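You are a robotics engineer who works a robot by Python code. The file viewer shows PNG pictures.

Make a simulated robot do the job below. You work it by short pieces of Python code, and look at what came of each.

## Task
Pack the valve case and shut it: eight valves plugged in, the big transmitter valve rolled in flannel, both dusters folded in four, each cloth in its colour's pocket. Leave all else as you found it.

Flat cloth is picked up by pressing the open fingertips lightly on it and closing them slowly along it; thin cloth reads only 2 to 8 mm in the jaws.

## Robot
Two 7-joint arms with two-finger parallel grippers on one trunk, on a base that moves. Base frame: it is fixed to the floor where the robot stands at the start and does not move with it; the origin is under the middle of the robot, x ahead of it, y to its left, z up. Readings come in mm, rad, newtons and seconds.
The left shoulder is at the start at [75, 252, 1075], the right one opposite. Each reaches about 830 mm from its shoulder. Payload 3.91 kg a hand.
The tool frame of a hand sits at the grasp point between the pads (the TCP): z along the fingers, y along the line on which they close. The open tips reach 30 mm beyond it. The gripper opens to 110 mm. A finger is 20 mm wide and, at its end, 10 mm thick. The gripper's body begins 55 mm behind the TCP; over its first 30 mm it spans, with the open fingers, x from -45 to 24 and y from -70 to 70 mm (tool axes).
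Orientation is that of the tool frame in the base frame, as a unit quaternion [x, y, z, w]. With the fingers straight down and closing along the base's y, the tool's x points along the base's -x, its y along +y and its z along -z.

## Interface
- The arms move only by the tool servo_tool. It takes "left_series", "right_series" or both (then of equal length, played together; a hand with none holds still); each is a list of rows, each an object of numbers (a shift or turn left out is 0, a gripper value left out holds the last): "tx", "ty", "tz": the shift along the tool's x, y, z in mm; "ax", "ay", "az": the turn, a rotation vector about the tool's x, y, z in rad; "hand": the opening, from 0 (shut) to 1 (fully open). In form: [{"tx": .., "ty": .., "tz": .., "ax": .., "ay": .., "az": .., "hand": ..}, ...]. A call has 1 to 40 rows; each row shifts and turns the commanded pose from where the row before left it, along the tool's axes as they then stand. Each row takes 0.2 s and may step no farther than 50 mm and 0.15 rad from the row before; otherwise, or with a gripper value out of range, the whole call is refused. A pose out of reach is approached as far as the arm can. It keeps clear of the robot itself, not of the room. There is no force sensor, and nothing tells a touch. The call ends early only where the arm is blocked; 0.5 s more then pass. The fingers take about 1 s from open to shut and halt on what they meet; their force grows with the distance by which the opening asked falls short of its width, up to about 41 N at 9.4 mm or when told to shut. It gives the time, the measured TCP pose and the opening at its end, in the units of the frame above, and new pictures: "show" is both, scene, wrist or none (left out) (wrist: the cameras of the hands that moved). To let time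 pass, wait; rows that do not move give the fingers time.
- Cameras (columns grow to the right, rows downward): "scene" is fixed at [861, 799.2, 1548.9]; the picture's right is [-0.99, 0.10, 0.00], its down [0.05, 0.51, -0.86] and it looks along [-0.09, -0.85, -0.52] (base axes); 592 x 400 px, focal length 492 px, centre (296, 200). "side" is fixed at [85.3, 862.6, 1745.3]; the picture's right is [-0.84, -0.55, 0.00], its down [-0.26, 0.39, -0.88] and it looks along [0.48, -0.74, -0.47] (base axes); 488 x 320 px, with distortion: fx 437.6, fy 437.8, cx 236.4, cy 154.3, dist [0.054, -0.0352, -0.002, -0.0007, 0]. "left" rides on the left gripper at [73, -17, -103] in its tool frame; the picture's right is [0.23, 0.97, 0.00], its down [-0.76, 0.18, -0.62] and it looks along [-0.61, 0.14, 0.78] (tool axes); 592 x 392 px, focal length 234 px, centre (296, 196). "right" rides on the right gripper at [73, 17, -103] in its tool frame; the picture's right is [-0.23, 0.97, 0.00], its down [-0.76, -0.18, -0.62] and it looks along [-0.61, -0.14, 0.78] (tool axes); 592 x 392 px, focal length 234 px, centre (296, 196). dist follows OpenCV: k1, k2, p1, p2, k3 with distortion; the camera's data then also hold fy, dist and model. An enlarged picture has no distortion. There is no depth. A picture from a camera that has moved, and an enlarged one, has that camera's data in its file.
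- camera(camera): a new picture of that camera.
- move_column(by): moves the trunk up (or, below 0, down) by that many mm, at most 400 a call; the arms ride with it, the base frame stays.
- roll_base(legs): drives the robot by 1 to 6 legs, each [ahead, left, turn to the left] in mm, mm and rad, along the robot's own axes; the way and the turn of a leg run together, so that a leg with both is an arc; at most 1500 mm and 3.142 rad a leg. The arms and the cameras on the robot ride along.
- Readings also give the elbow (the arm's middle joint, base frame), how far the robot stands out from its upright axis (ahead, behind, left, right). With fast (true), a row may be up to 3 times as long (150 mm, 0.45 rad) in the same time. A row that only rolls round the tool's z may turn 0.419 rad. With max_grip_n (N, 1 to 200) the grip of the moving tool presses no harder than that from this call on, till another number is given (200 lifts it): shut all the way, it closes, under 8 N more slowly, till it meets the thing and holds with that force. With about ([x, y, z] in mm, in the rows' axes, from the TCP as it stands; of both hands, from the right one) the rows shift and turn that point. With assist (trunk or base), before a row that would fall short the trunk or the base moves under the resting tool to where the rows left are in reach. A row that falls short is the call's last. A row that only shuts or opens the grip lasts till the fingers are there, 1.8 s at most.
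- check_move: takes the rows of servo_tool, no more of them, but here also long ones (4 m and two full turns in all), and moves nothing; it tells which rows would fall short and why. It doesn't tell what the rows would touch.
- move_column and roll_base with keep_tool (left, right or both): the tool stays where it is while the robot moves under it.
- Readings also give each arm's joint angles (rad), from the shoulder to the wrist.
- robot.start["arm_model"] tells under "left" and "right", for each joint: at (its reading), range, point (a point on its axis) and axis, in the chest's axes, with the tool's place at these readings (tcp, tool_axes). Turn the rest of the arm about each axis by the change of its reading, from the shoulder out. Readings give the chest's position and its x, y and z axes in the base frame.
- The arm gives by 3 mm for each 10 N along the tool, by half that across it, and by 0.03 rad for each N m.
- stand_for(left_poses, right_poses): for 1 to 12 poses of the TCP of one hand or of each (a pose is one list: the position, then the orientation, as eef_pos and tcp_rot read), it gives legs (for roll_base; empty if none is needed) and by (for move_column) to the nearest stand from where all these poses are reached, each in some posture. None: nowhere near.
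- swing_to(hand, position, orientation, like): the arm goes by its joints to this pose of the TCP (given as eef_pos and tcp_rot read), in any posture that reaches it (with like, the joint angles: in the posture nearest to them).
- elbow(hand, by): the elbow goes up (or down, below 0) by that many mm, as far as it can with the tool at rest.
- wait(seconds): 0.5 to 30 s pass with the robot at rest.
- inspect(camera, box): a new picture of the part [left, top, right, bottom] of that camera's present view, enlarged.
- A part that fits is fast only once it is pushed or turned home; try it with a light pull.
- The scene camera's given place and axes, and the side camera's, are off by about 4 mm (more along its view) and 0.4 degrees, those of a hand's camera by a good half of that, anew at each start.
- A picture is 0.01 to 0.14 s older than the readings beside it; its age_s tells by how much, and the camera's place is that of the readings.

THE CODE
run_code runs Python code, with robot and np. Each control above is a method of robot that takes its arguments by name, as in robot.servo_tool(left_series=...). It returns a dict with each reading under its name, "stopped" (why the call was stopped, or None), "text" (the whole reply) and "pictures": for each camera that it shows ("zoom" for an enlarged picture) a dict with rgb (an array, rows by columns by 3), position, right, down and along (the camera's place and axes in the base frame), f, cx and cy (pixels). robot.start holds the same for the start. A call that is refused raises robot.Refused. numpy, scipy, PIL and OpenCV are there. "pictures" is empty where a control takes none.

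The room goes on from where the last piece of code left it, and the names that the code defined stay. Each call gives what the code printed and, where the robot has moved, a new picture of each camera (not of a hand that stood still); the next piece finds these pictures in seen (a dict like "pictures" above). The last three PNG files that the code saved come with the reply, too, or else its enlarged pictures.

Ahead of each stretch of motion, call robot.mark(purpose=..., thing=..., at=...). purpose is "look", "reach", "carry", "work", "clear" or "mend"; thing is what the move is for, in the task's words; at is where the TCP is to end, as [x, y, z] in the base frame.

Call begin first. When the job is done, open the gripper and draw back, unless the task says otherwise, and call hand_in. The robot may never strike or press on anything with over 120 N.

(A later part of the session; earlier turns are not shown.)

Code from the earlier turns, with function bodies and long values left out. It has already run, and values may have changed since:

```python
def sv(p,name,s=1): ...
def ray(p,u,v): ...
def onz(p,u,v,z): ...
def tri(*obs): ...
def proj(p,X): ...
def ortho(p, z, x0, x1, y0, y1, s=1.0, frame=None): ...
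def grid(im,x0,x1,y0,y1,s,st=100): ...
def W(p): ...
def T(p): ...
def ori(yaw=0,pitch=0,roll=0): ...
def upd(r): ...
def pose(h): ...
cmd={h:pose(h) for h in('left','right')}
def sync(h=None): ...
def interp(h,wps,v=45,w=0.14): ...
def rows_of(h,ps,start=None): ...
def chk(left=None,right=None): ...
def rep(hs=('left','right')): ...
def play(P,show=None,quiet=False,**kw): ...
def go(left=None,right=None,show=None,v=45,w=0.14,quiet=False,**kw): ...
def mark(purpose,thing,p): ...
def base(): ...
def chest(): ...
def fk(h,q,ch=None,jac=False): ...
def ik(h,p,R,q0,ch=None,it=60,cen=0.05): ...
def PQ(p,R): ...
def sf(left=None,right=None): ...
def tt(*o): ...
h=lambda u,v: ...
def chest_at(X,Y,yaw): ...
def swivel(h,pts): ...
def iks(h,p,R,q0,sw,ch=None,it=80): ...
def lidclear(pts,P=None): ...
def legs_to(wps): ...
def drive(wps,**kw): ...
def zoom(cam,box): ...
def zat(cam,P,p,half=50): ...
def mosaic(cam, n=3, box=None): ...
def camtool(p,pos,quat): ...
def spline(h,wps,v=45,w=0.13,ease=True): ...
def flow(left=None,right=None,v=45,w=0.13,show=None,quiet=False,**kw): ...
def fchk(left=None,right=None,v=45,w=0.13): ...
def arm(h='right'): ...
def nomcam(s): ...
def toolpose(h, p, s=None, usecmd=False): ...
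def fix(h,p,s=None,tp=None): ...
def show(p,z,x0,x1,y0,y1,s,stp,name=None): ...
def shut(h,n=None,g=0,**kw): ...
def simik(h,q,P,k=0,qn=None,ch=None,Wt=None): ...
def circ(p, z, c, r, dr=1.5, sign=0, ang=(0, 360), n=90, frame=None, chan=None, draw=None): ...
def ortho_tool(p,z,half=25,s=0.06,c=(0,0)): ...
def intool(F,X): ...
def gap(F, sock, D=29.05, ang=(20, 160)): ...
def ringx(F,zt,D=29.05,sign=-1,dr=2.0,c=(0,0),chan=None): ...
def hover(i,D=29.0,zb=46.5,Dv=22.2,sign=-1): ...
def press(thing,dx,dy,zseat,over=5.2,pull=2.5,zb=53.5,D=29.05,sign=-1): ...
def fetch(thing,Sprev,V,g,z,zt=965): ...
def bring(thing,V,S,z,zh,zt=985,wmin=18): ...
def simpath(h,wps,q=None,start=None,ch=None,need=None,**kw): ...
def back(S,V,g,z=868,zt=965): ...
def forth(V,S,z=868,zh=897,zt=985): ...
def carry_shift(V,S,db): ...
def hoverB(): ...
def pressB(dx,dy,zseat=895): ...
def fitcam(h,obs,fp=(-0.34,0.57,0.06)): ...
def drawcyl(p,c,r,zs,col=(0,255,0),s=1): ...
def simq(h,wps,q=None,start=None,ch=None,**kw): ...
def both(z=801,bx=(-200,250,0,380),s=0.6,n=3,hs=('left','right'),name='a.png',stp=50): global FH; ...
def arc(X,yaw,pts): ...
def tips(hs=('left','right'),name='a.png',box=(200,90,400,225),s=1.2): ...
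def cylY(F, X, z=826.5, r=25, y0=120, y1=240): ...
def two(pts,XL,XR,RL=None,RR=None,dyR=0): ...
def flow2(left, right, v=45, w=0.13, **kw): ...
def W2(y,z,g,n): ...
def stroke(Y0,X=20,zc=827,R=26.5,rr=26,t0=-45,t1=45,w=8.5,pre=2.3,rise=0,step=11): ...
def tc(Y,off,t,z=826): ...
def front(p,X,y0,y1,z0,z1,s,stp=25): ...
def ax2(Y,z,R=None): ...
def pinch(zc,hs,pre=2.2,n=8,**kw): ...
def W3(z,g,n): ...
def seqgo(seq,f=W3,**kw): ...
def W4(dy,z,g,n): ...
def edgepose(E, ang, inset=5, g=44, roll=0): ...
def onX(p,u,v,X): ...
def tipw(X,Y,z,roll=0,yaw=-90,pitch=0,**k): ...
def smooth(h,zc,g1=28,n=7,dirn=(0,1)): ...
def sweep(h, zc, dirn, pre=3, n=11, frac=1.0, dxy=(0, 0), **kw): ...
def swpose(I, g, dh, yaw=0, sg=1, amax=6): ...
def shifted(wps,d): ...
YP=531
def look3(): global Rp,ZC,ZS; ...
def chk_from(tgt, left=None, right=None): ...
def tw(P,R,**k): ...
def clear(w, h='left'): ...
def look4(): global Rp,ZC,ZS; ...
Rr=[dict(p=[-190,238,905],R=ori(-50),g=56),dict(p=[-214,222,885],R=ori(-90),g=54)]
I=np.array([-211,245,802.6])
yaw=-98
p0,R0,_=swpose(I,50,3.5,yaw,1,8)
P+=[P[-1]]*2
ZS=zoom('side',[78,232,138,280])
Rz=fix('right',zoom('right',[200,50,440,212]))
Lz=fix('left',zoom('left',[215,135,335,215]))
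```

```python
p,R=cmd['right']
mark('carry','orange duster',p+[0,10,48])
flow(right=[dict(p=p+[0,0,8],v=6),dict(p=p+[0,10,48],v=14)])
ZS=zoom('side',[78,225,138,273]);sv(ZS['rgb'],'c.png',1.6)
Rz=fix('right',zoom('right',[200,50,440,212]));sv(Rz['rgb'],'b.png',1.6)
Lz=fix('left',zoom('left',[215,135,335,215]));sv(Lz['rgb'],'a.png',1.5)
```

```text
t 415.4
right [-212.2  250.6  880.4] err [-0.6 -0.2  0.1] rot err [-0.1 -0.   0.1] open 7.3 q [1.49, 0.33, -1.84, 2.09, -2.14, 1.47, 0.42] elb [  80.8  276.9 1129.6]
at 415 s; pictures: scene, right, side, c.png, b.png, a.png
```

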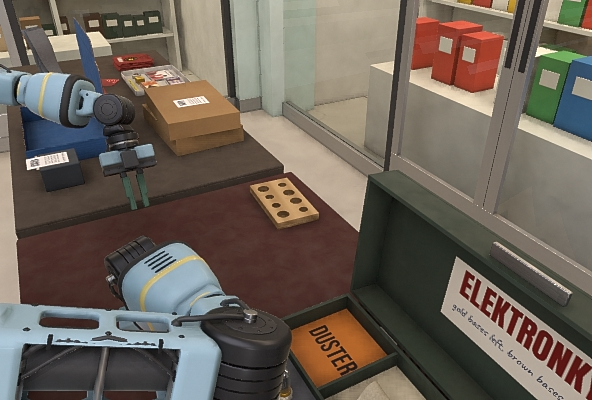

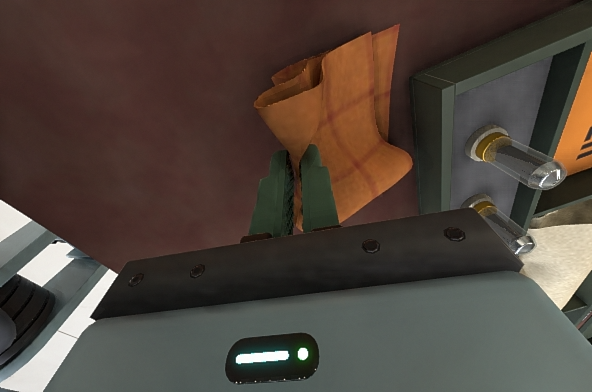

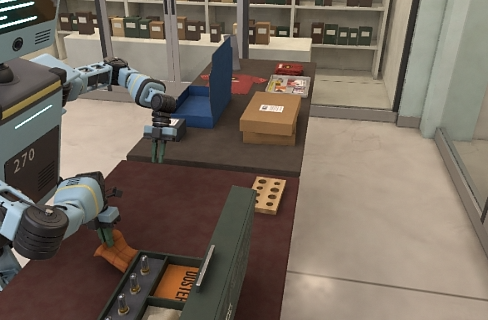

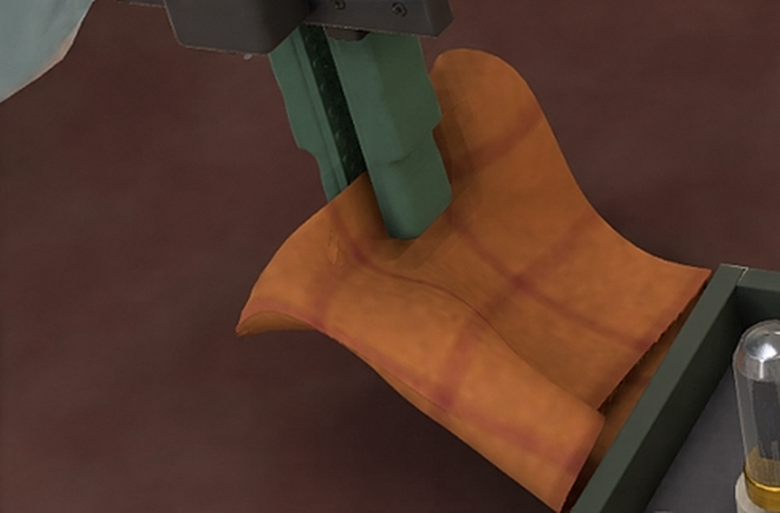

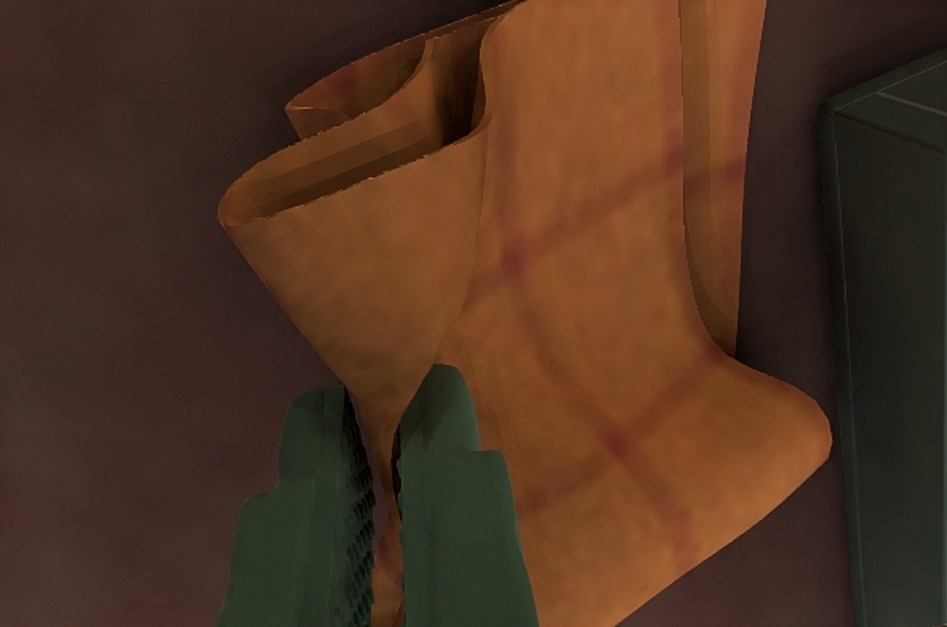

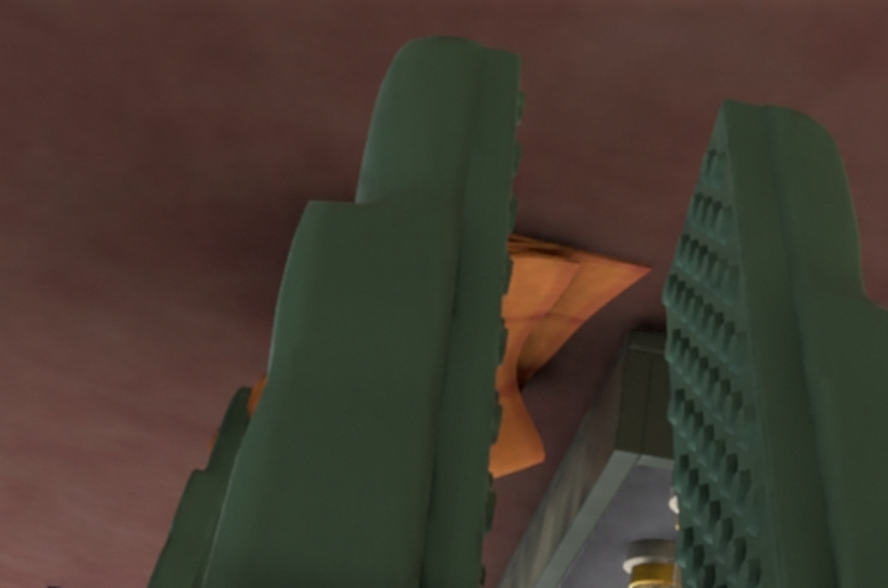

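```python
mark('carry','orange duster',[-165,YP,985])
Rr=[tipw(-218,285,925,yaw=-95,roll=-8,v=18),tipw(-255,370,1005,yaw=-65,roll=-8),tipw(-235,480,1010,yaw=-22,roll=-8),tipw(-160,YP,985,yaw=0,roll=-10,v=20),tipw(-155,YP,955,yaw=0,roll=-10,v=14)]
assert fchk(right=Rr+[tipw(-90,YP,825,yaw=0,roll=-20)])
flow(right=Rr,v=26,w=0.11)
ZC=zoom('scene',[240,250,450,390]);sv(ZC['rgb'],'a.png',1.5)
ZS=zoom('side',[125,210,245,300]);sv(ZS['rgb'],'c.png',1.8)
Rp=fix('right',mosaic('right',2,(0,0,592,270)));sv(Rp['rgb'],'b.png',1)
```

```text
26 rows: every row is in reach
t 420.8
right [-147.6  529.5  986.4] err [ 2.2 -1.5  1.9] rot err [ 0.1 -0.2  0. ] open 7.2 q [1.66, 0.32, -1.52, 1.11, -1.57, 1.4, -2.36] elb [  80.6  293.  1193.4]
at 421 s; pictures: scene, right, side, a.png, c.png, b.png
```

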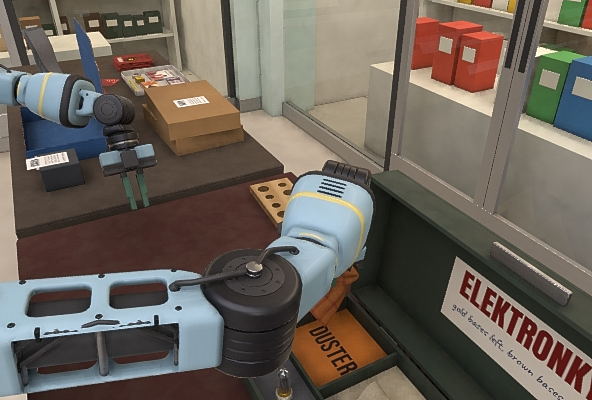

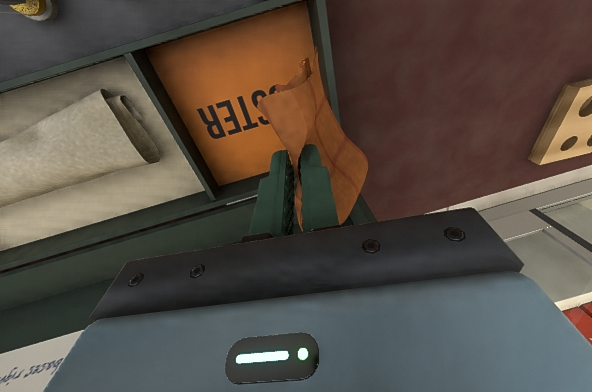

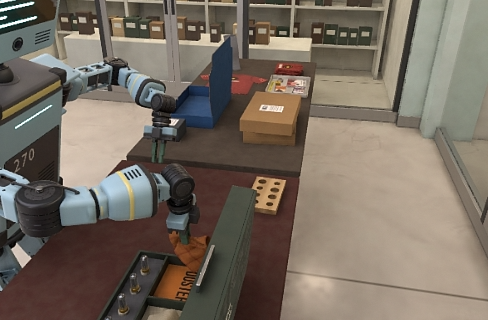

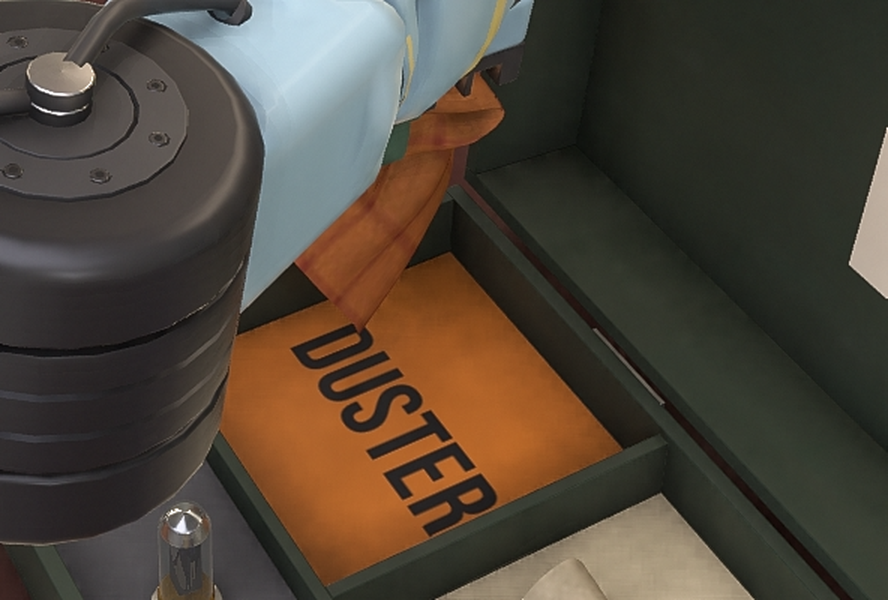

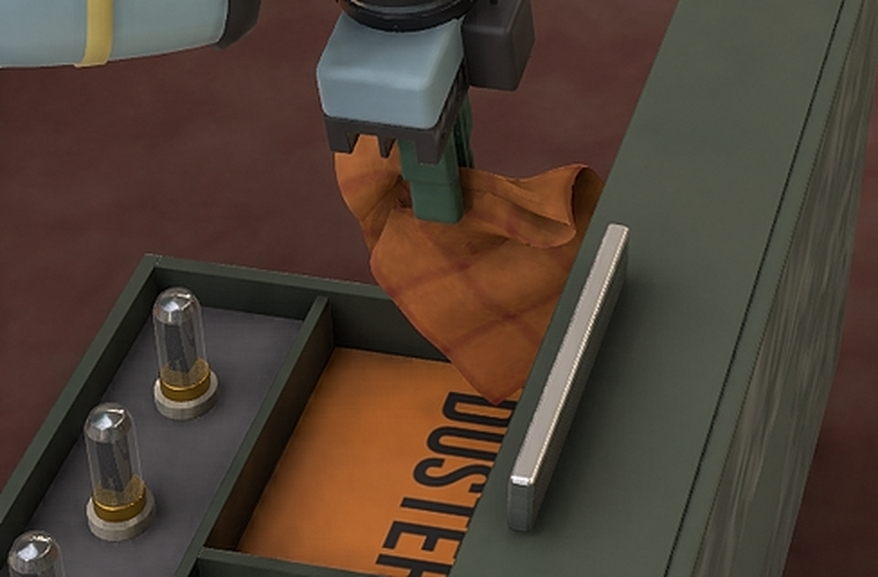

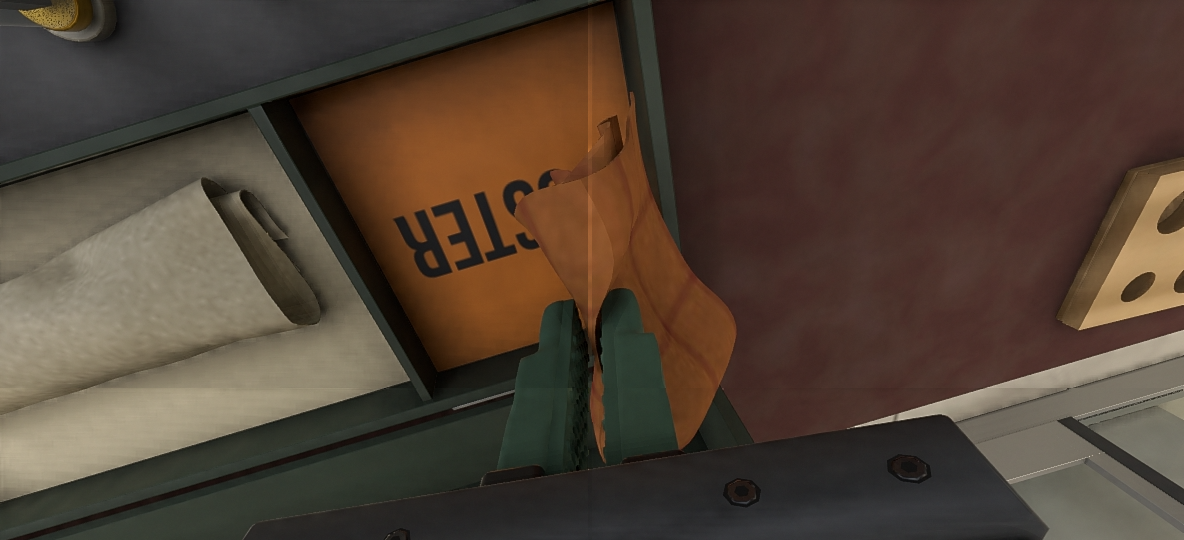

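```python
print('low corner',tt((ZS,497/1.8,402/1.8),(ZC,358/1.5,331/1.5)))
print('centre corner',tt((ZS,575/1.8,238/1.8),(ZC,503/1.5,115/1.5)))
Lz=fix('left',zoom('left',[330,150,480,250]));sv(Lz['rgb'],'a.png',1.5)
Rz=fix('right',zoom('right',[240,30,400,140]));sv(Rz['rgb'],'b.png',1.6)
ZS2=zoom('side',[160,225,220,280]);sv(ZS2['rgb'],'c.png',2)
```

```text
low corner (array([-172.5,  541. ,  824.7]), [1.3, 1.3])
centre corner (array([-141.2,  591.6,  957.6]), [3.0, 3.0])
at 421 s; pictures: a.png, b.png, c.png
```

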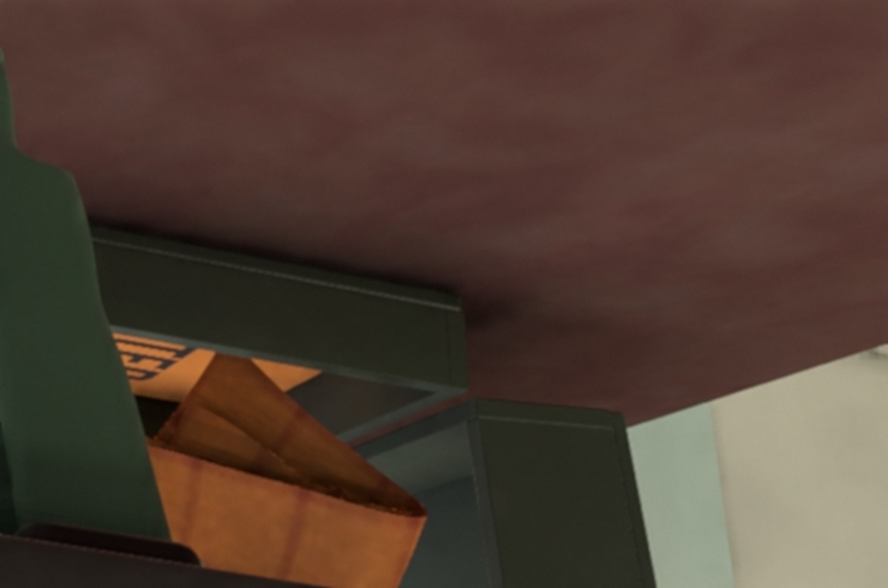

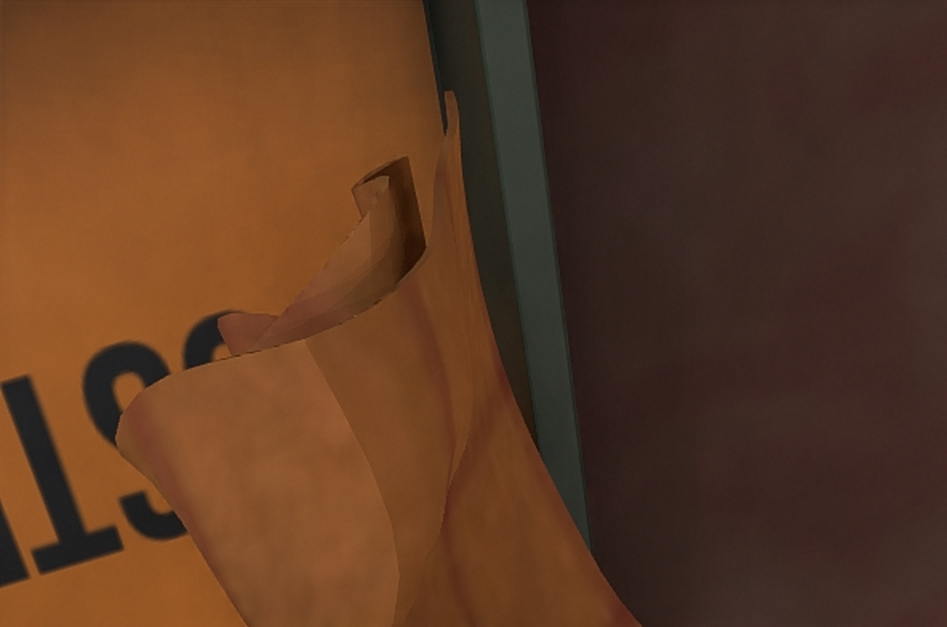

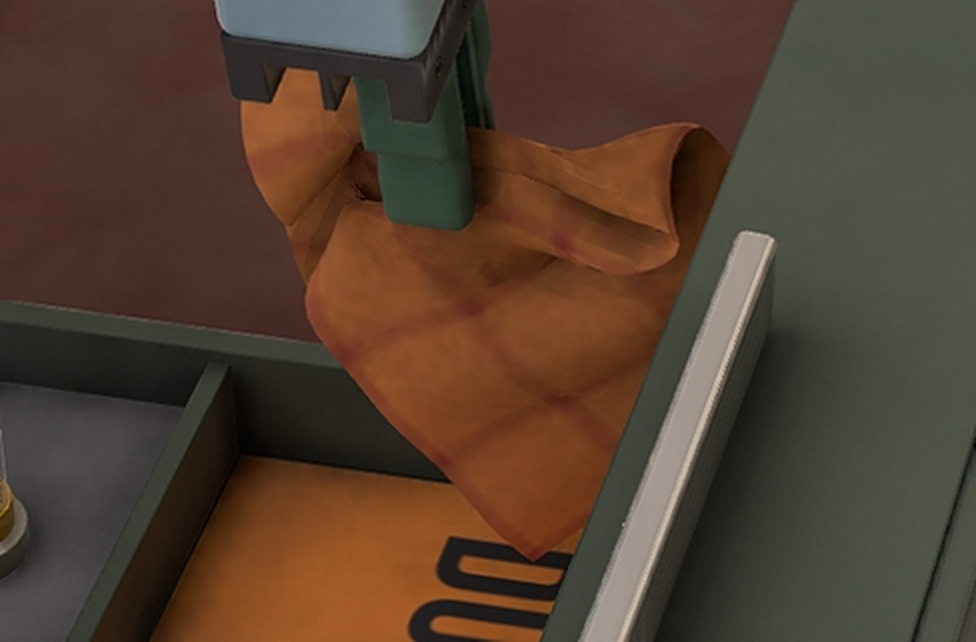

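```python
print('crease far end',tt((Lz,425/1.5,515/1.5),(Rp,737,335)))
print('upper corner',tt((Lz,150/1.5,438/1.5),(Rz,452/1.6,93/1.6)))
print('lower tube end',tt((ZS2,307/2,300/2),(Rz,222/1.6,318/1.6)))
print('upper tube end',tt((ZS2,243/2,105/2),(Rz,118/1.6,440/1.6)))
Lz=fix('left',zoom('left',[340,200,420,253]));sv(Lz['rgb'],'a.png',1.5)
ZC=zoom('scene',[295,255,385,330]);sv(ZC['rgb'],'b.png',1.5)
```

```text
crease far end (array([-223.8,  592.4,  900.8]), [1.0, 1.0])
upper corner (array([-196.8,  486.7,  880.5]), [7.1, 7.1])
lower tube end (array([-154.4,  492.1,  912.7]), [0.2, 0.2])
upper tube end (array([-141.6,  484.6,  980.8]), [0.4, 0.4])
at 421 s; pictures: a.png, b.png
```

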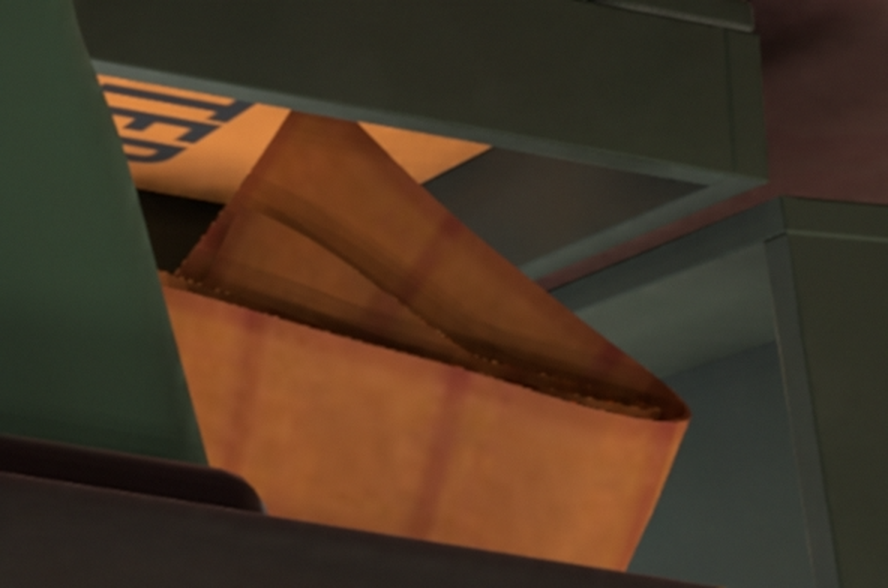

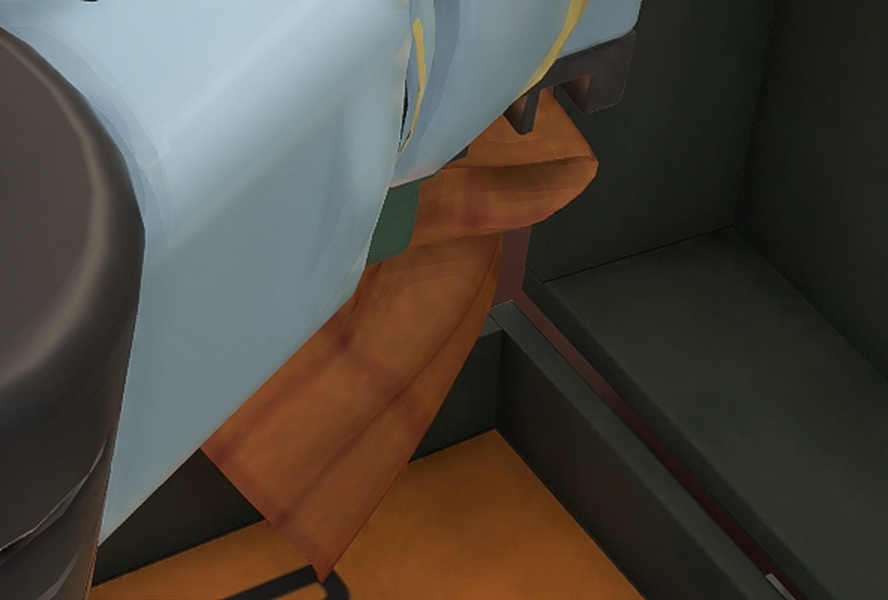

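```python
mark('carry','orange duster',[-80,533,848])
Rr=[tipw(-163,490,955,yaw=0,roll=-10,v=16),tipw(-166,466,946,yaw=0,roll=-8,v=12),tipw(-155,470,930,yaw=0,roll=-6,v=8),tipw(-122,503,900,yaw=0,roll=-8,v=11)]
assert fchk(right=Rr+[tipw(-88,533,820,yaw=0,roll=-18)])
flow(right=Rr,v=12,w=0.11)
def look5():
    global ZC,ZS,Rp
    ZC=zoom('scene',[275,285,425,385]);sv(ZC['rgb'],'a.png',1.5)
    ZS=zoom('side',[135,240,225,300]);sv(ZS['rgb'],'c.png',1.8)
    Rp=fix('right',mosaic('right',3,(150,0,550,250)));sv(Rp['rgb'],'b.png',1)
look5()
```

```text
16 rows: every row is in reach
t 424.5
right [-117.8  502.1  929.3] err [ 0.1 -0.9 -0.4] rot err [ 0.3 -0.2 -0. ] open 7.2 q [1.58, 0.44, -1.57, 1.27, -1.64, 1.32, -2.31] elb [ 114.8  276.4 1168. ]
at 425 s; pictures: scene, right, side, a.png, c.png, b.png
```

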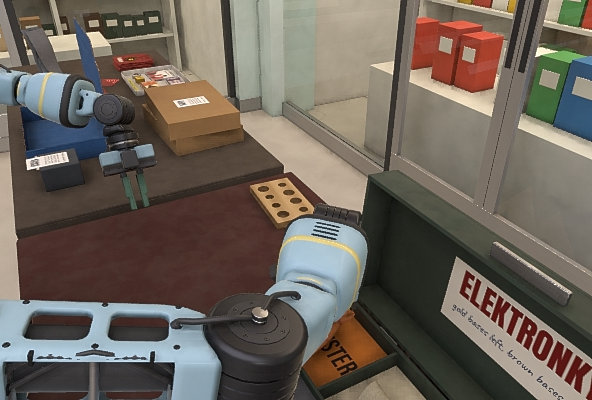

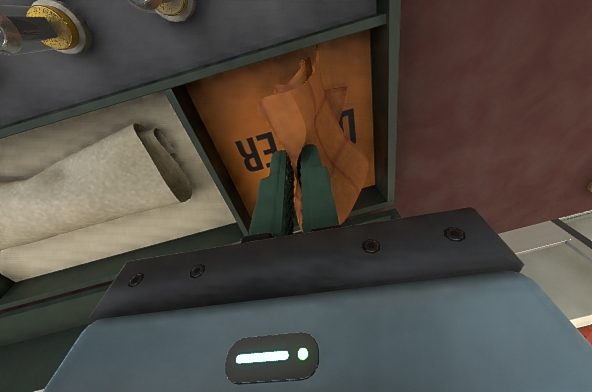

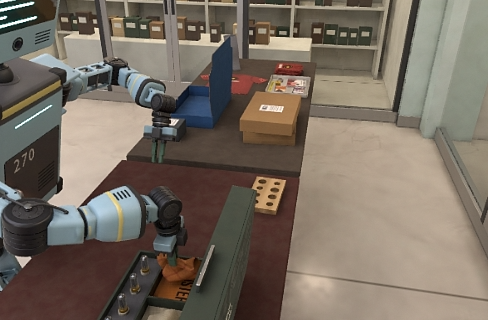

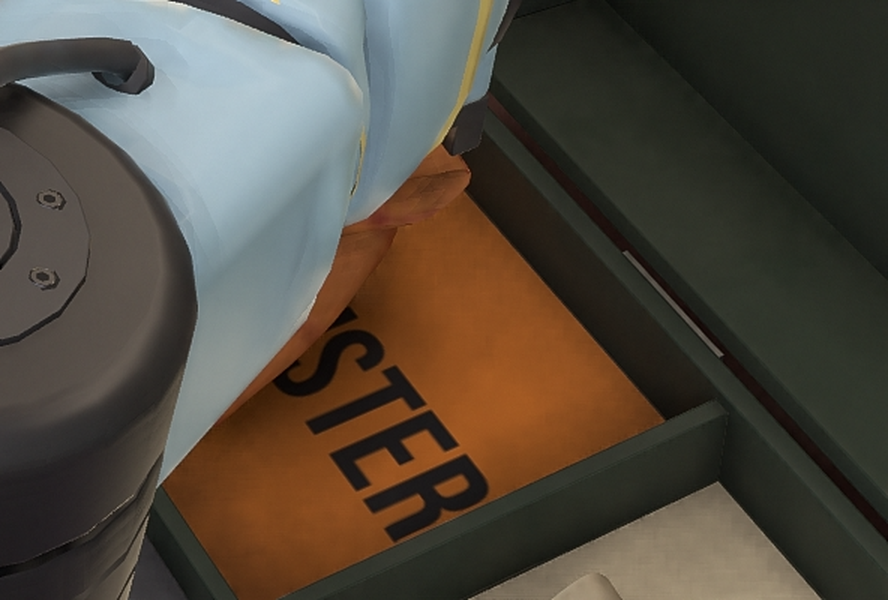

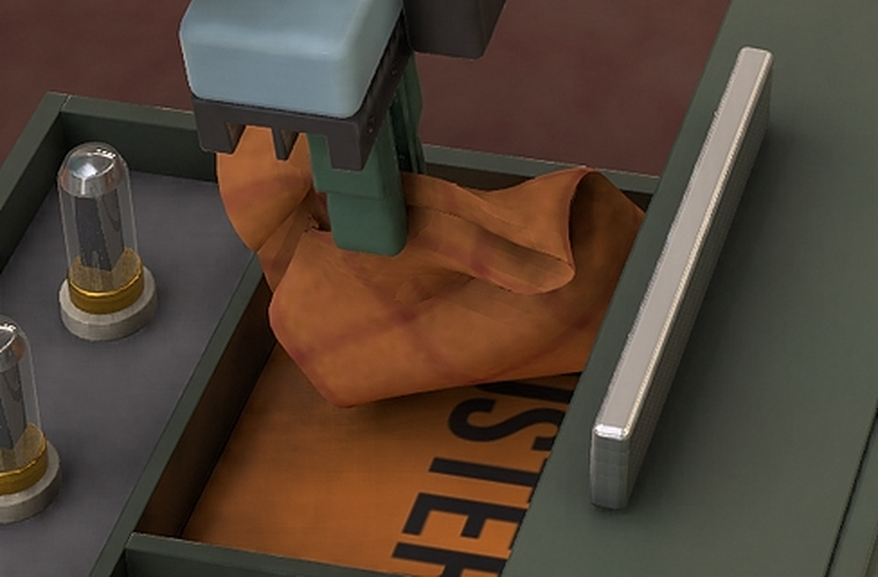

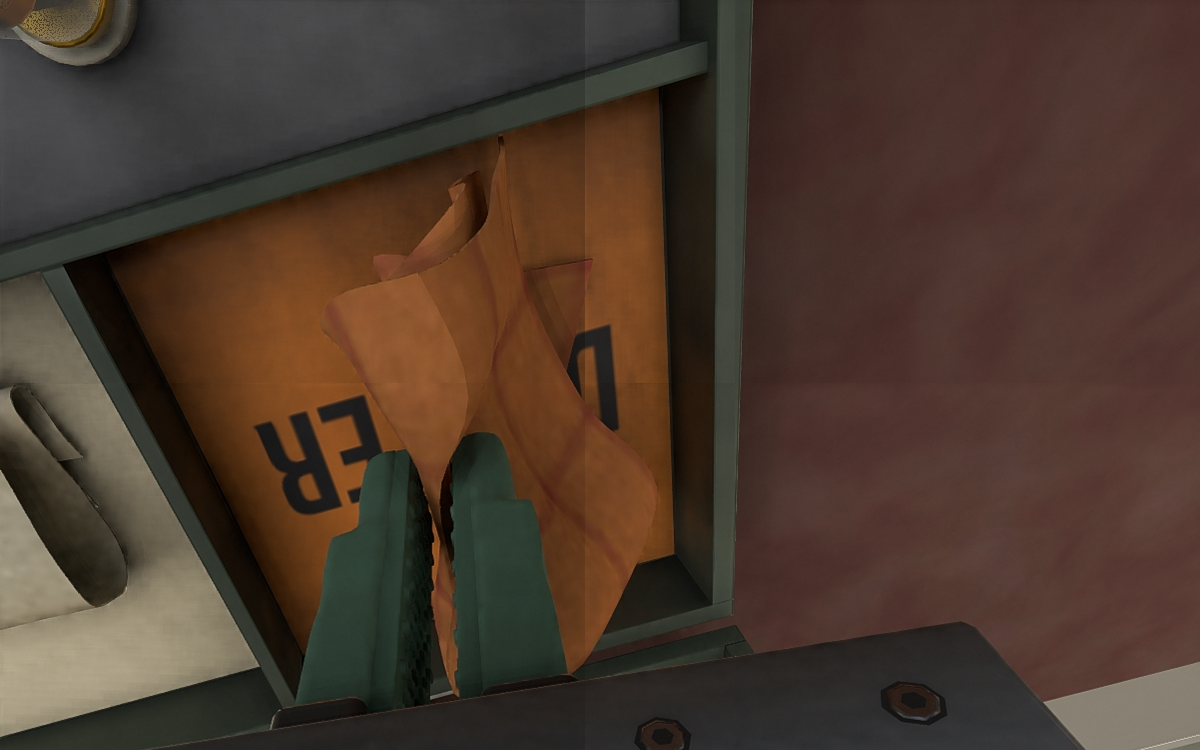

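```python
print(T(onz(Rp,592,260,811)))
Rr=[tipw(-104,524,866,yaw=0,roll=-14,v=10),tipw(-92,536,838,yaw=0,roll=-19,v=9),tipw(-88,537,824,yaw=0,roll=-19,v=6)]
flow(right=Rr,v=10,w=0.11)
look5()
sv(show(Rp,815,-230,-20,430,640,0.33,25),'a.png')
```

```text
[-184.8  491.4  811. ]
t 427.8
right [-77.  535.8 853.8] err [ 1.3 -1.2  1.4] rot err [ 0.  -0.2 -0.4] open 6.8 q [1.42, 0.41, -1.47, 0.92, -1.52, 1.16, -2.71] elb [ 106.2  264.6 1118.5]
at 428 s; pictures: scene, right, side, c.png, b.png, a.png
```

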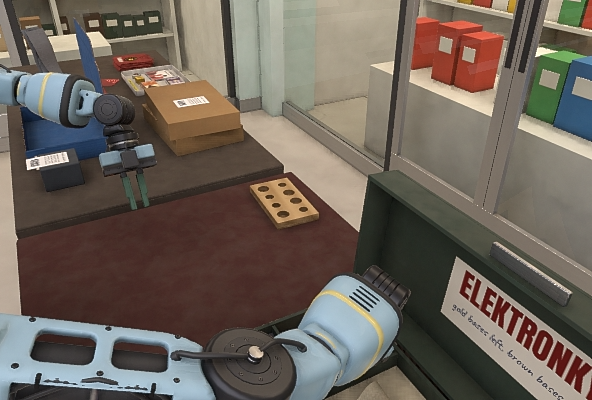

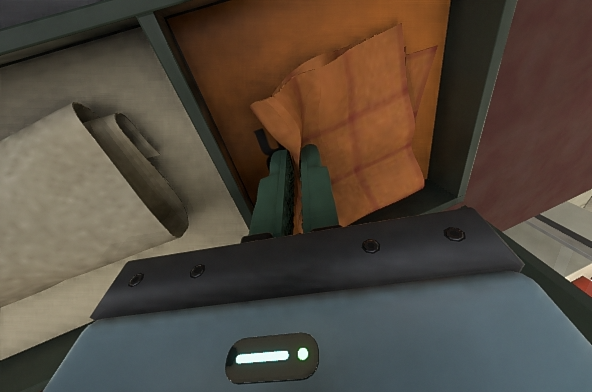

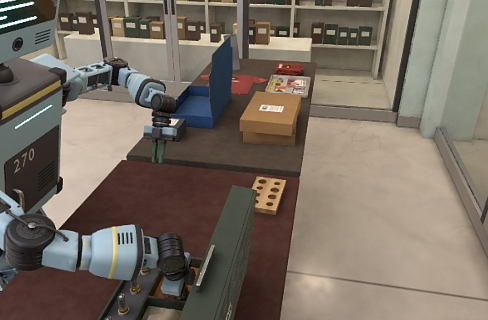

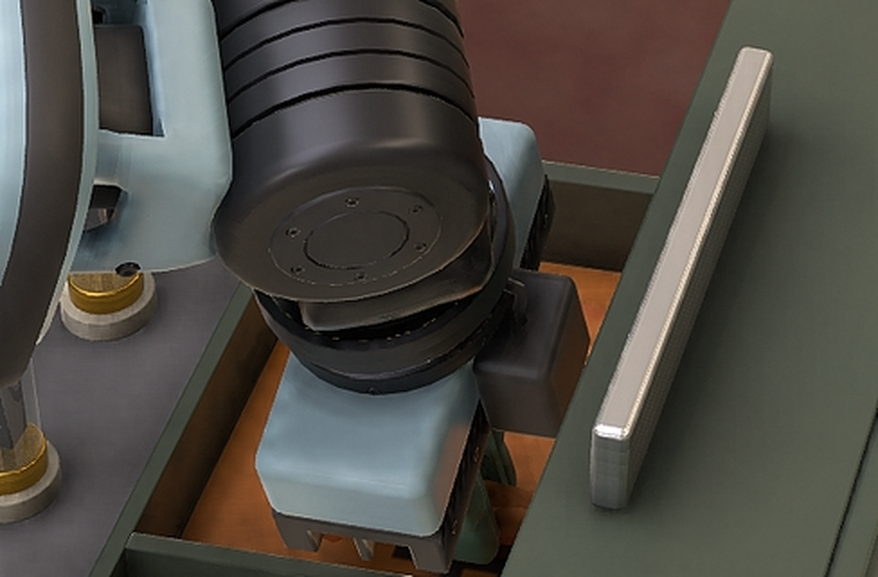

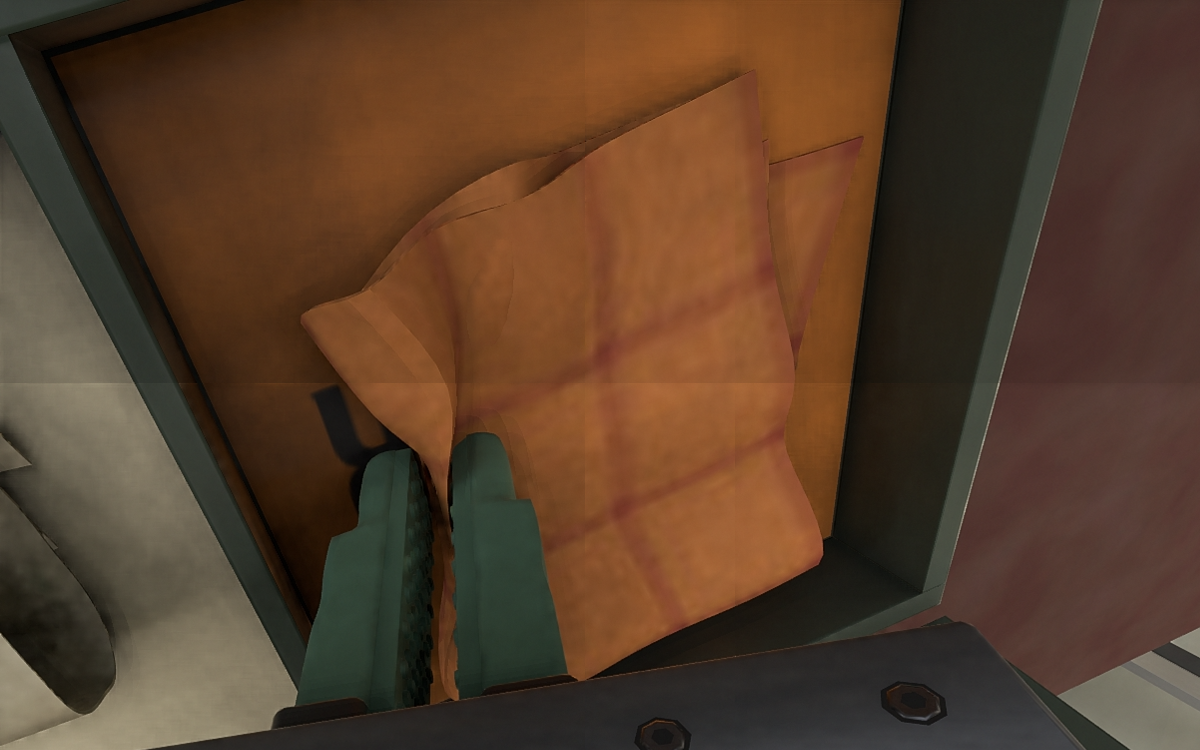

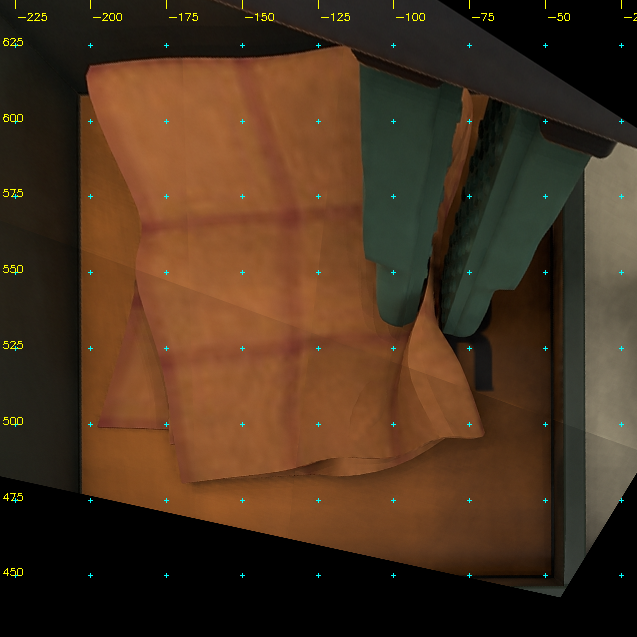

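```python
mark('clear','orange duster',[-75,500,950])
Rr=[tipw(-85,537,824,yaw=0,roll=-19,g=20,n=3),tipw(-76,537,845,yaw=0,roll=-16,g=24,v=9),tipw(-70,535,875,yaw=0,roll=-10,g=30,v=14),tipw(-85,525,925,yaw=0,roll=0,g=60,v=22)]
assert fchk(right=Rr)
flow(right=Rr,v=14,w=0.11)
look5()
sv(show(Rp,815,-230,-20,430,640,0.33,25),'a.png')
```

```text
10 rows: every row is in reach
t 430.4
right [-84.1 524.  956. ] err [ 0.9 -1.   1. ] rot err [ 0.   0.  -0.3] open 59.8 q [1.67, 0.4, -1.63, 1.17, -1.64, 1.42, -2.37] elb [ 106.1  288.6 1191.8]
at 430 s; pictures: scene, right, side, c.png, b.png, a.png
```

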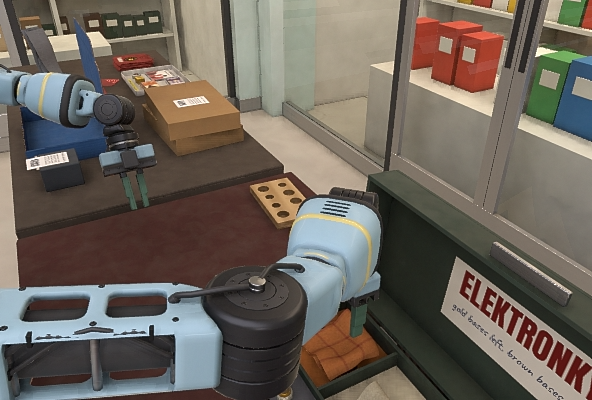

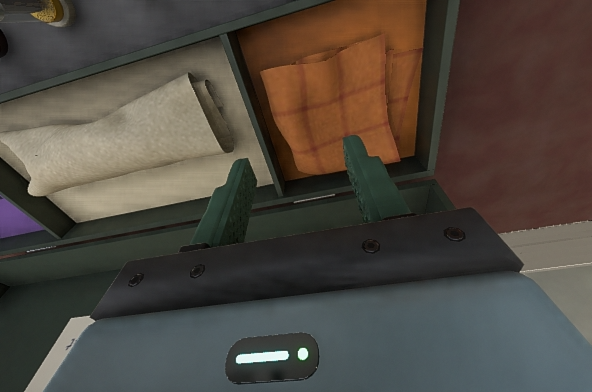

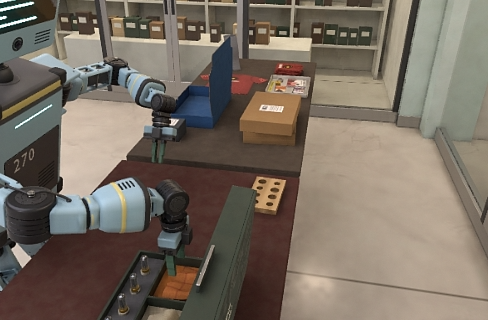

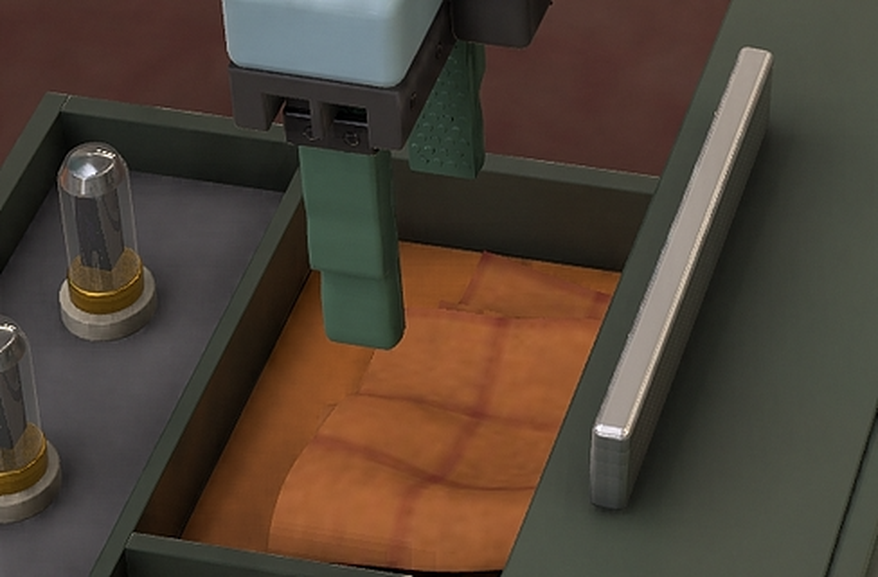

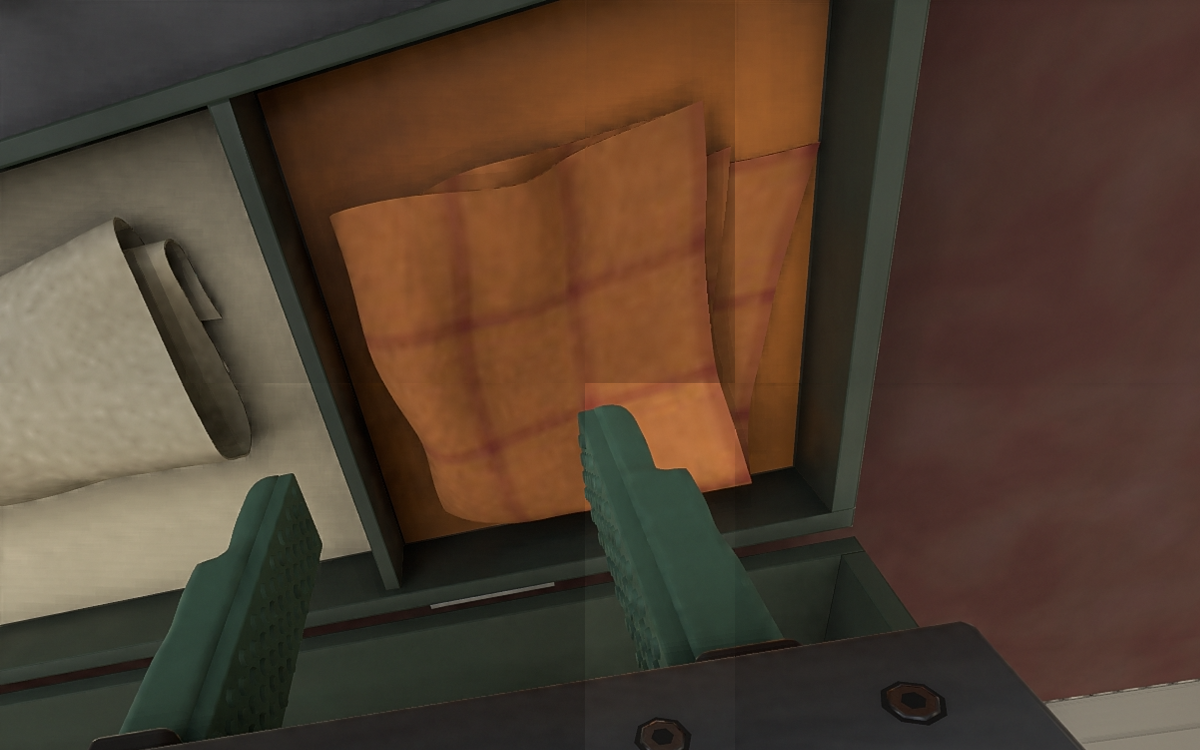

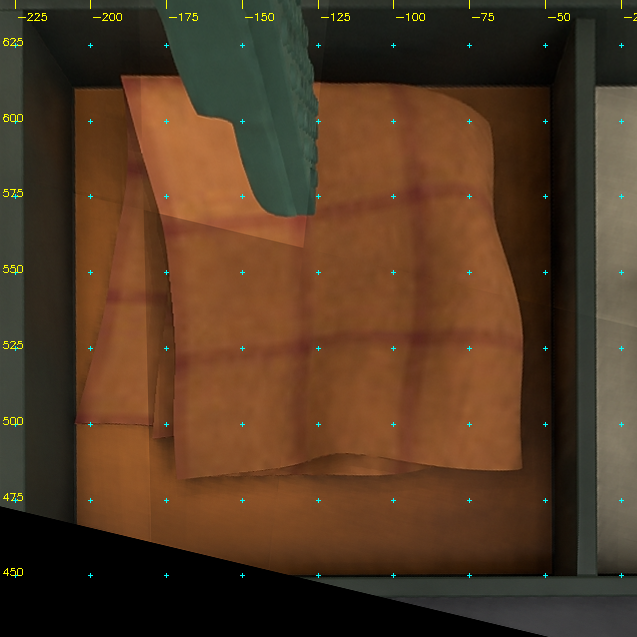

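```python
mark('reach','purple duster',[420,170,990])
Rr=[dict(p=[-95,470,1000]),dict(p=[-130,315,990],R=ori(-10))]
Lw=[dict(p=[-430,310,965],R=ori(-90,12),g=44)]
assert fchk(left=Lw,right=Rr)
flow(left=Lw,right=Rr,v=40)
drive([(300,-205,0)]);rep()
Lp=fix('left',mosaic('left',3,(0,0,592,270)));Rp=fix('right',mosaic('right',3,(0,0,592,270)))
sv(np.hstack([show(Lp,805,180,450,50,270,0.42,25),show(Rp,805,180,450,50,270,0.42,25)]),'a.png')
```

```text
7 rows: every row is in reach
t 432.3
left [-429.9  311.1  965.2] err [0.1 1.1 0.2] rot err [0.2 0.1 0.2] open 43.7 q [1.43, 0.92, -1.42, 2.17, 1.37, -1.37, -0.35] elb [-750.6  180.9 1159.5]
right [-129.6  314.7  991.1] err [ 0.4 -0.3  1.1] rot err [-0.1  0.  -0.1] open 59.8 q [1.7, 0.62, -1.62, 2.09, -1.7, 1.51, -1.49] elb [ 174.6  258.3 1203.3]
t 437.9 base [ 302.6 -203.1    0.1] stopped None out [421.0, 280.0, 567.0, 485.0]
left [121.2 163.6 964.8] err [0. 0. 0.] rot err [0. 0. 0.] open 43.7 q [1.43, 0.92, -1.42, 2.17, 1.37, -1.37, -0.35] elb [-199.7   31.3 1158.5]
right [420.7 167.8 991.9] err [0. 0. 0.] rot err [0. 0. 0.] open 59.8 q [1.7, 0.62, -1.62, 2.09, -1.7, 1.51, -1.49] elb [ 725.   110.7 1201.8]
at 438 s; pictures: scene, right, left, side, a.png
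```

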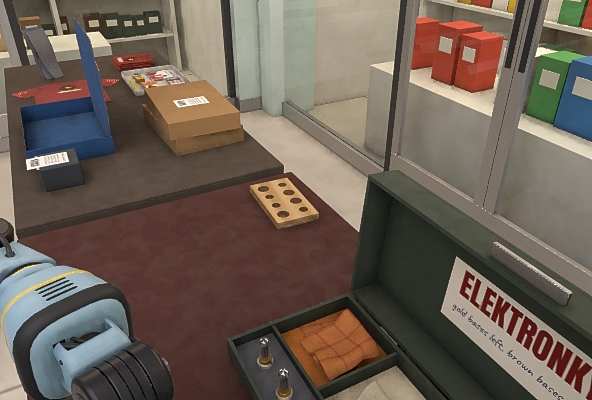

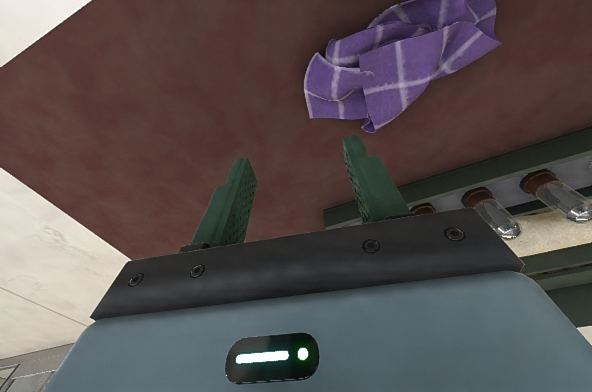

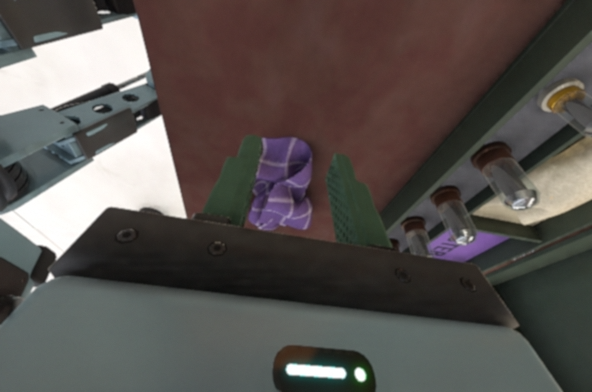

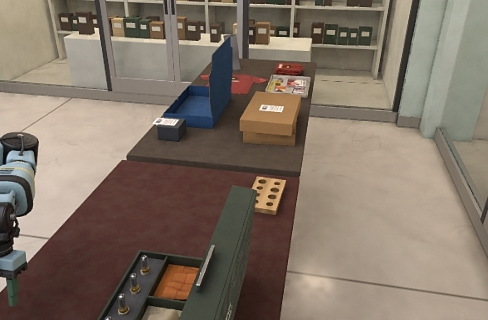

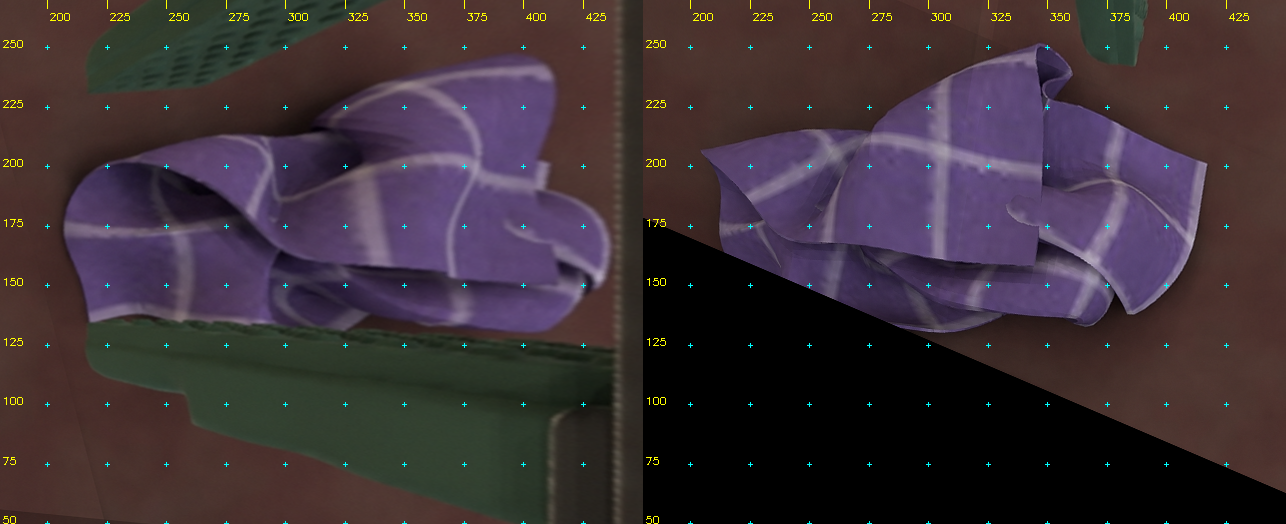

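```python
Rz=fix('right',zoom('right',[295,0,510,142]));sv(Rz['rgb'],'b.png',2.2)
Lz=fix('left',zoom('left',[215,130,365,235]));sv(Lz['rgb'],'a.png',2.2)
for nm in('ZP1','R10','L11'):
    x=globals().get(nm);print(nm,None if x is None else (x['rgb'].shape,T(x['position']).round(0)))
sv(np.hstack([show(globals()[n],810,180,450,60,270,0.55,25) for n in('ZP1','R10','L11')]),'c.png')
```

```text
ZP1 ((392, 592, 3), array([ 289.,  576., 1294.]))
R10 ((990, 1776, 3), array([ 289.,  576., 1294.]))
L11 ((960, 928, 3), array([ 725.,  -88., 1320.]))
at 438 s; pictures: b.png, a.png, c.png
```

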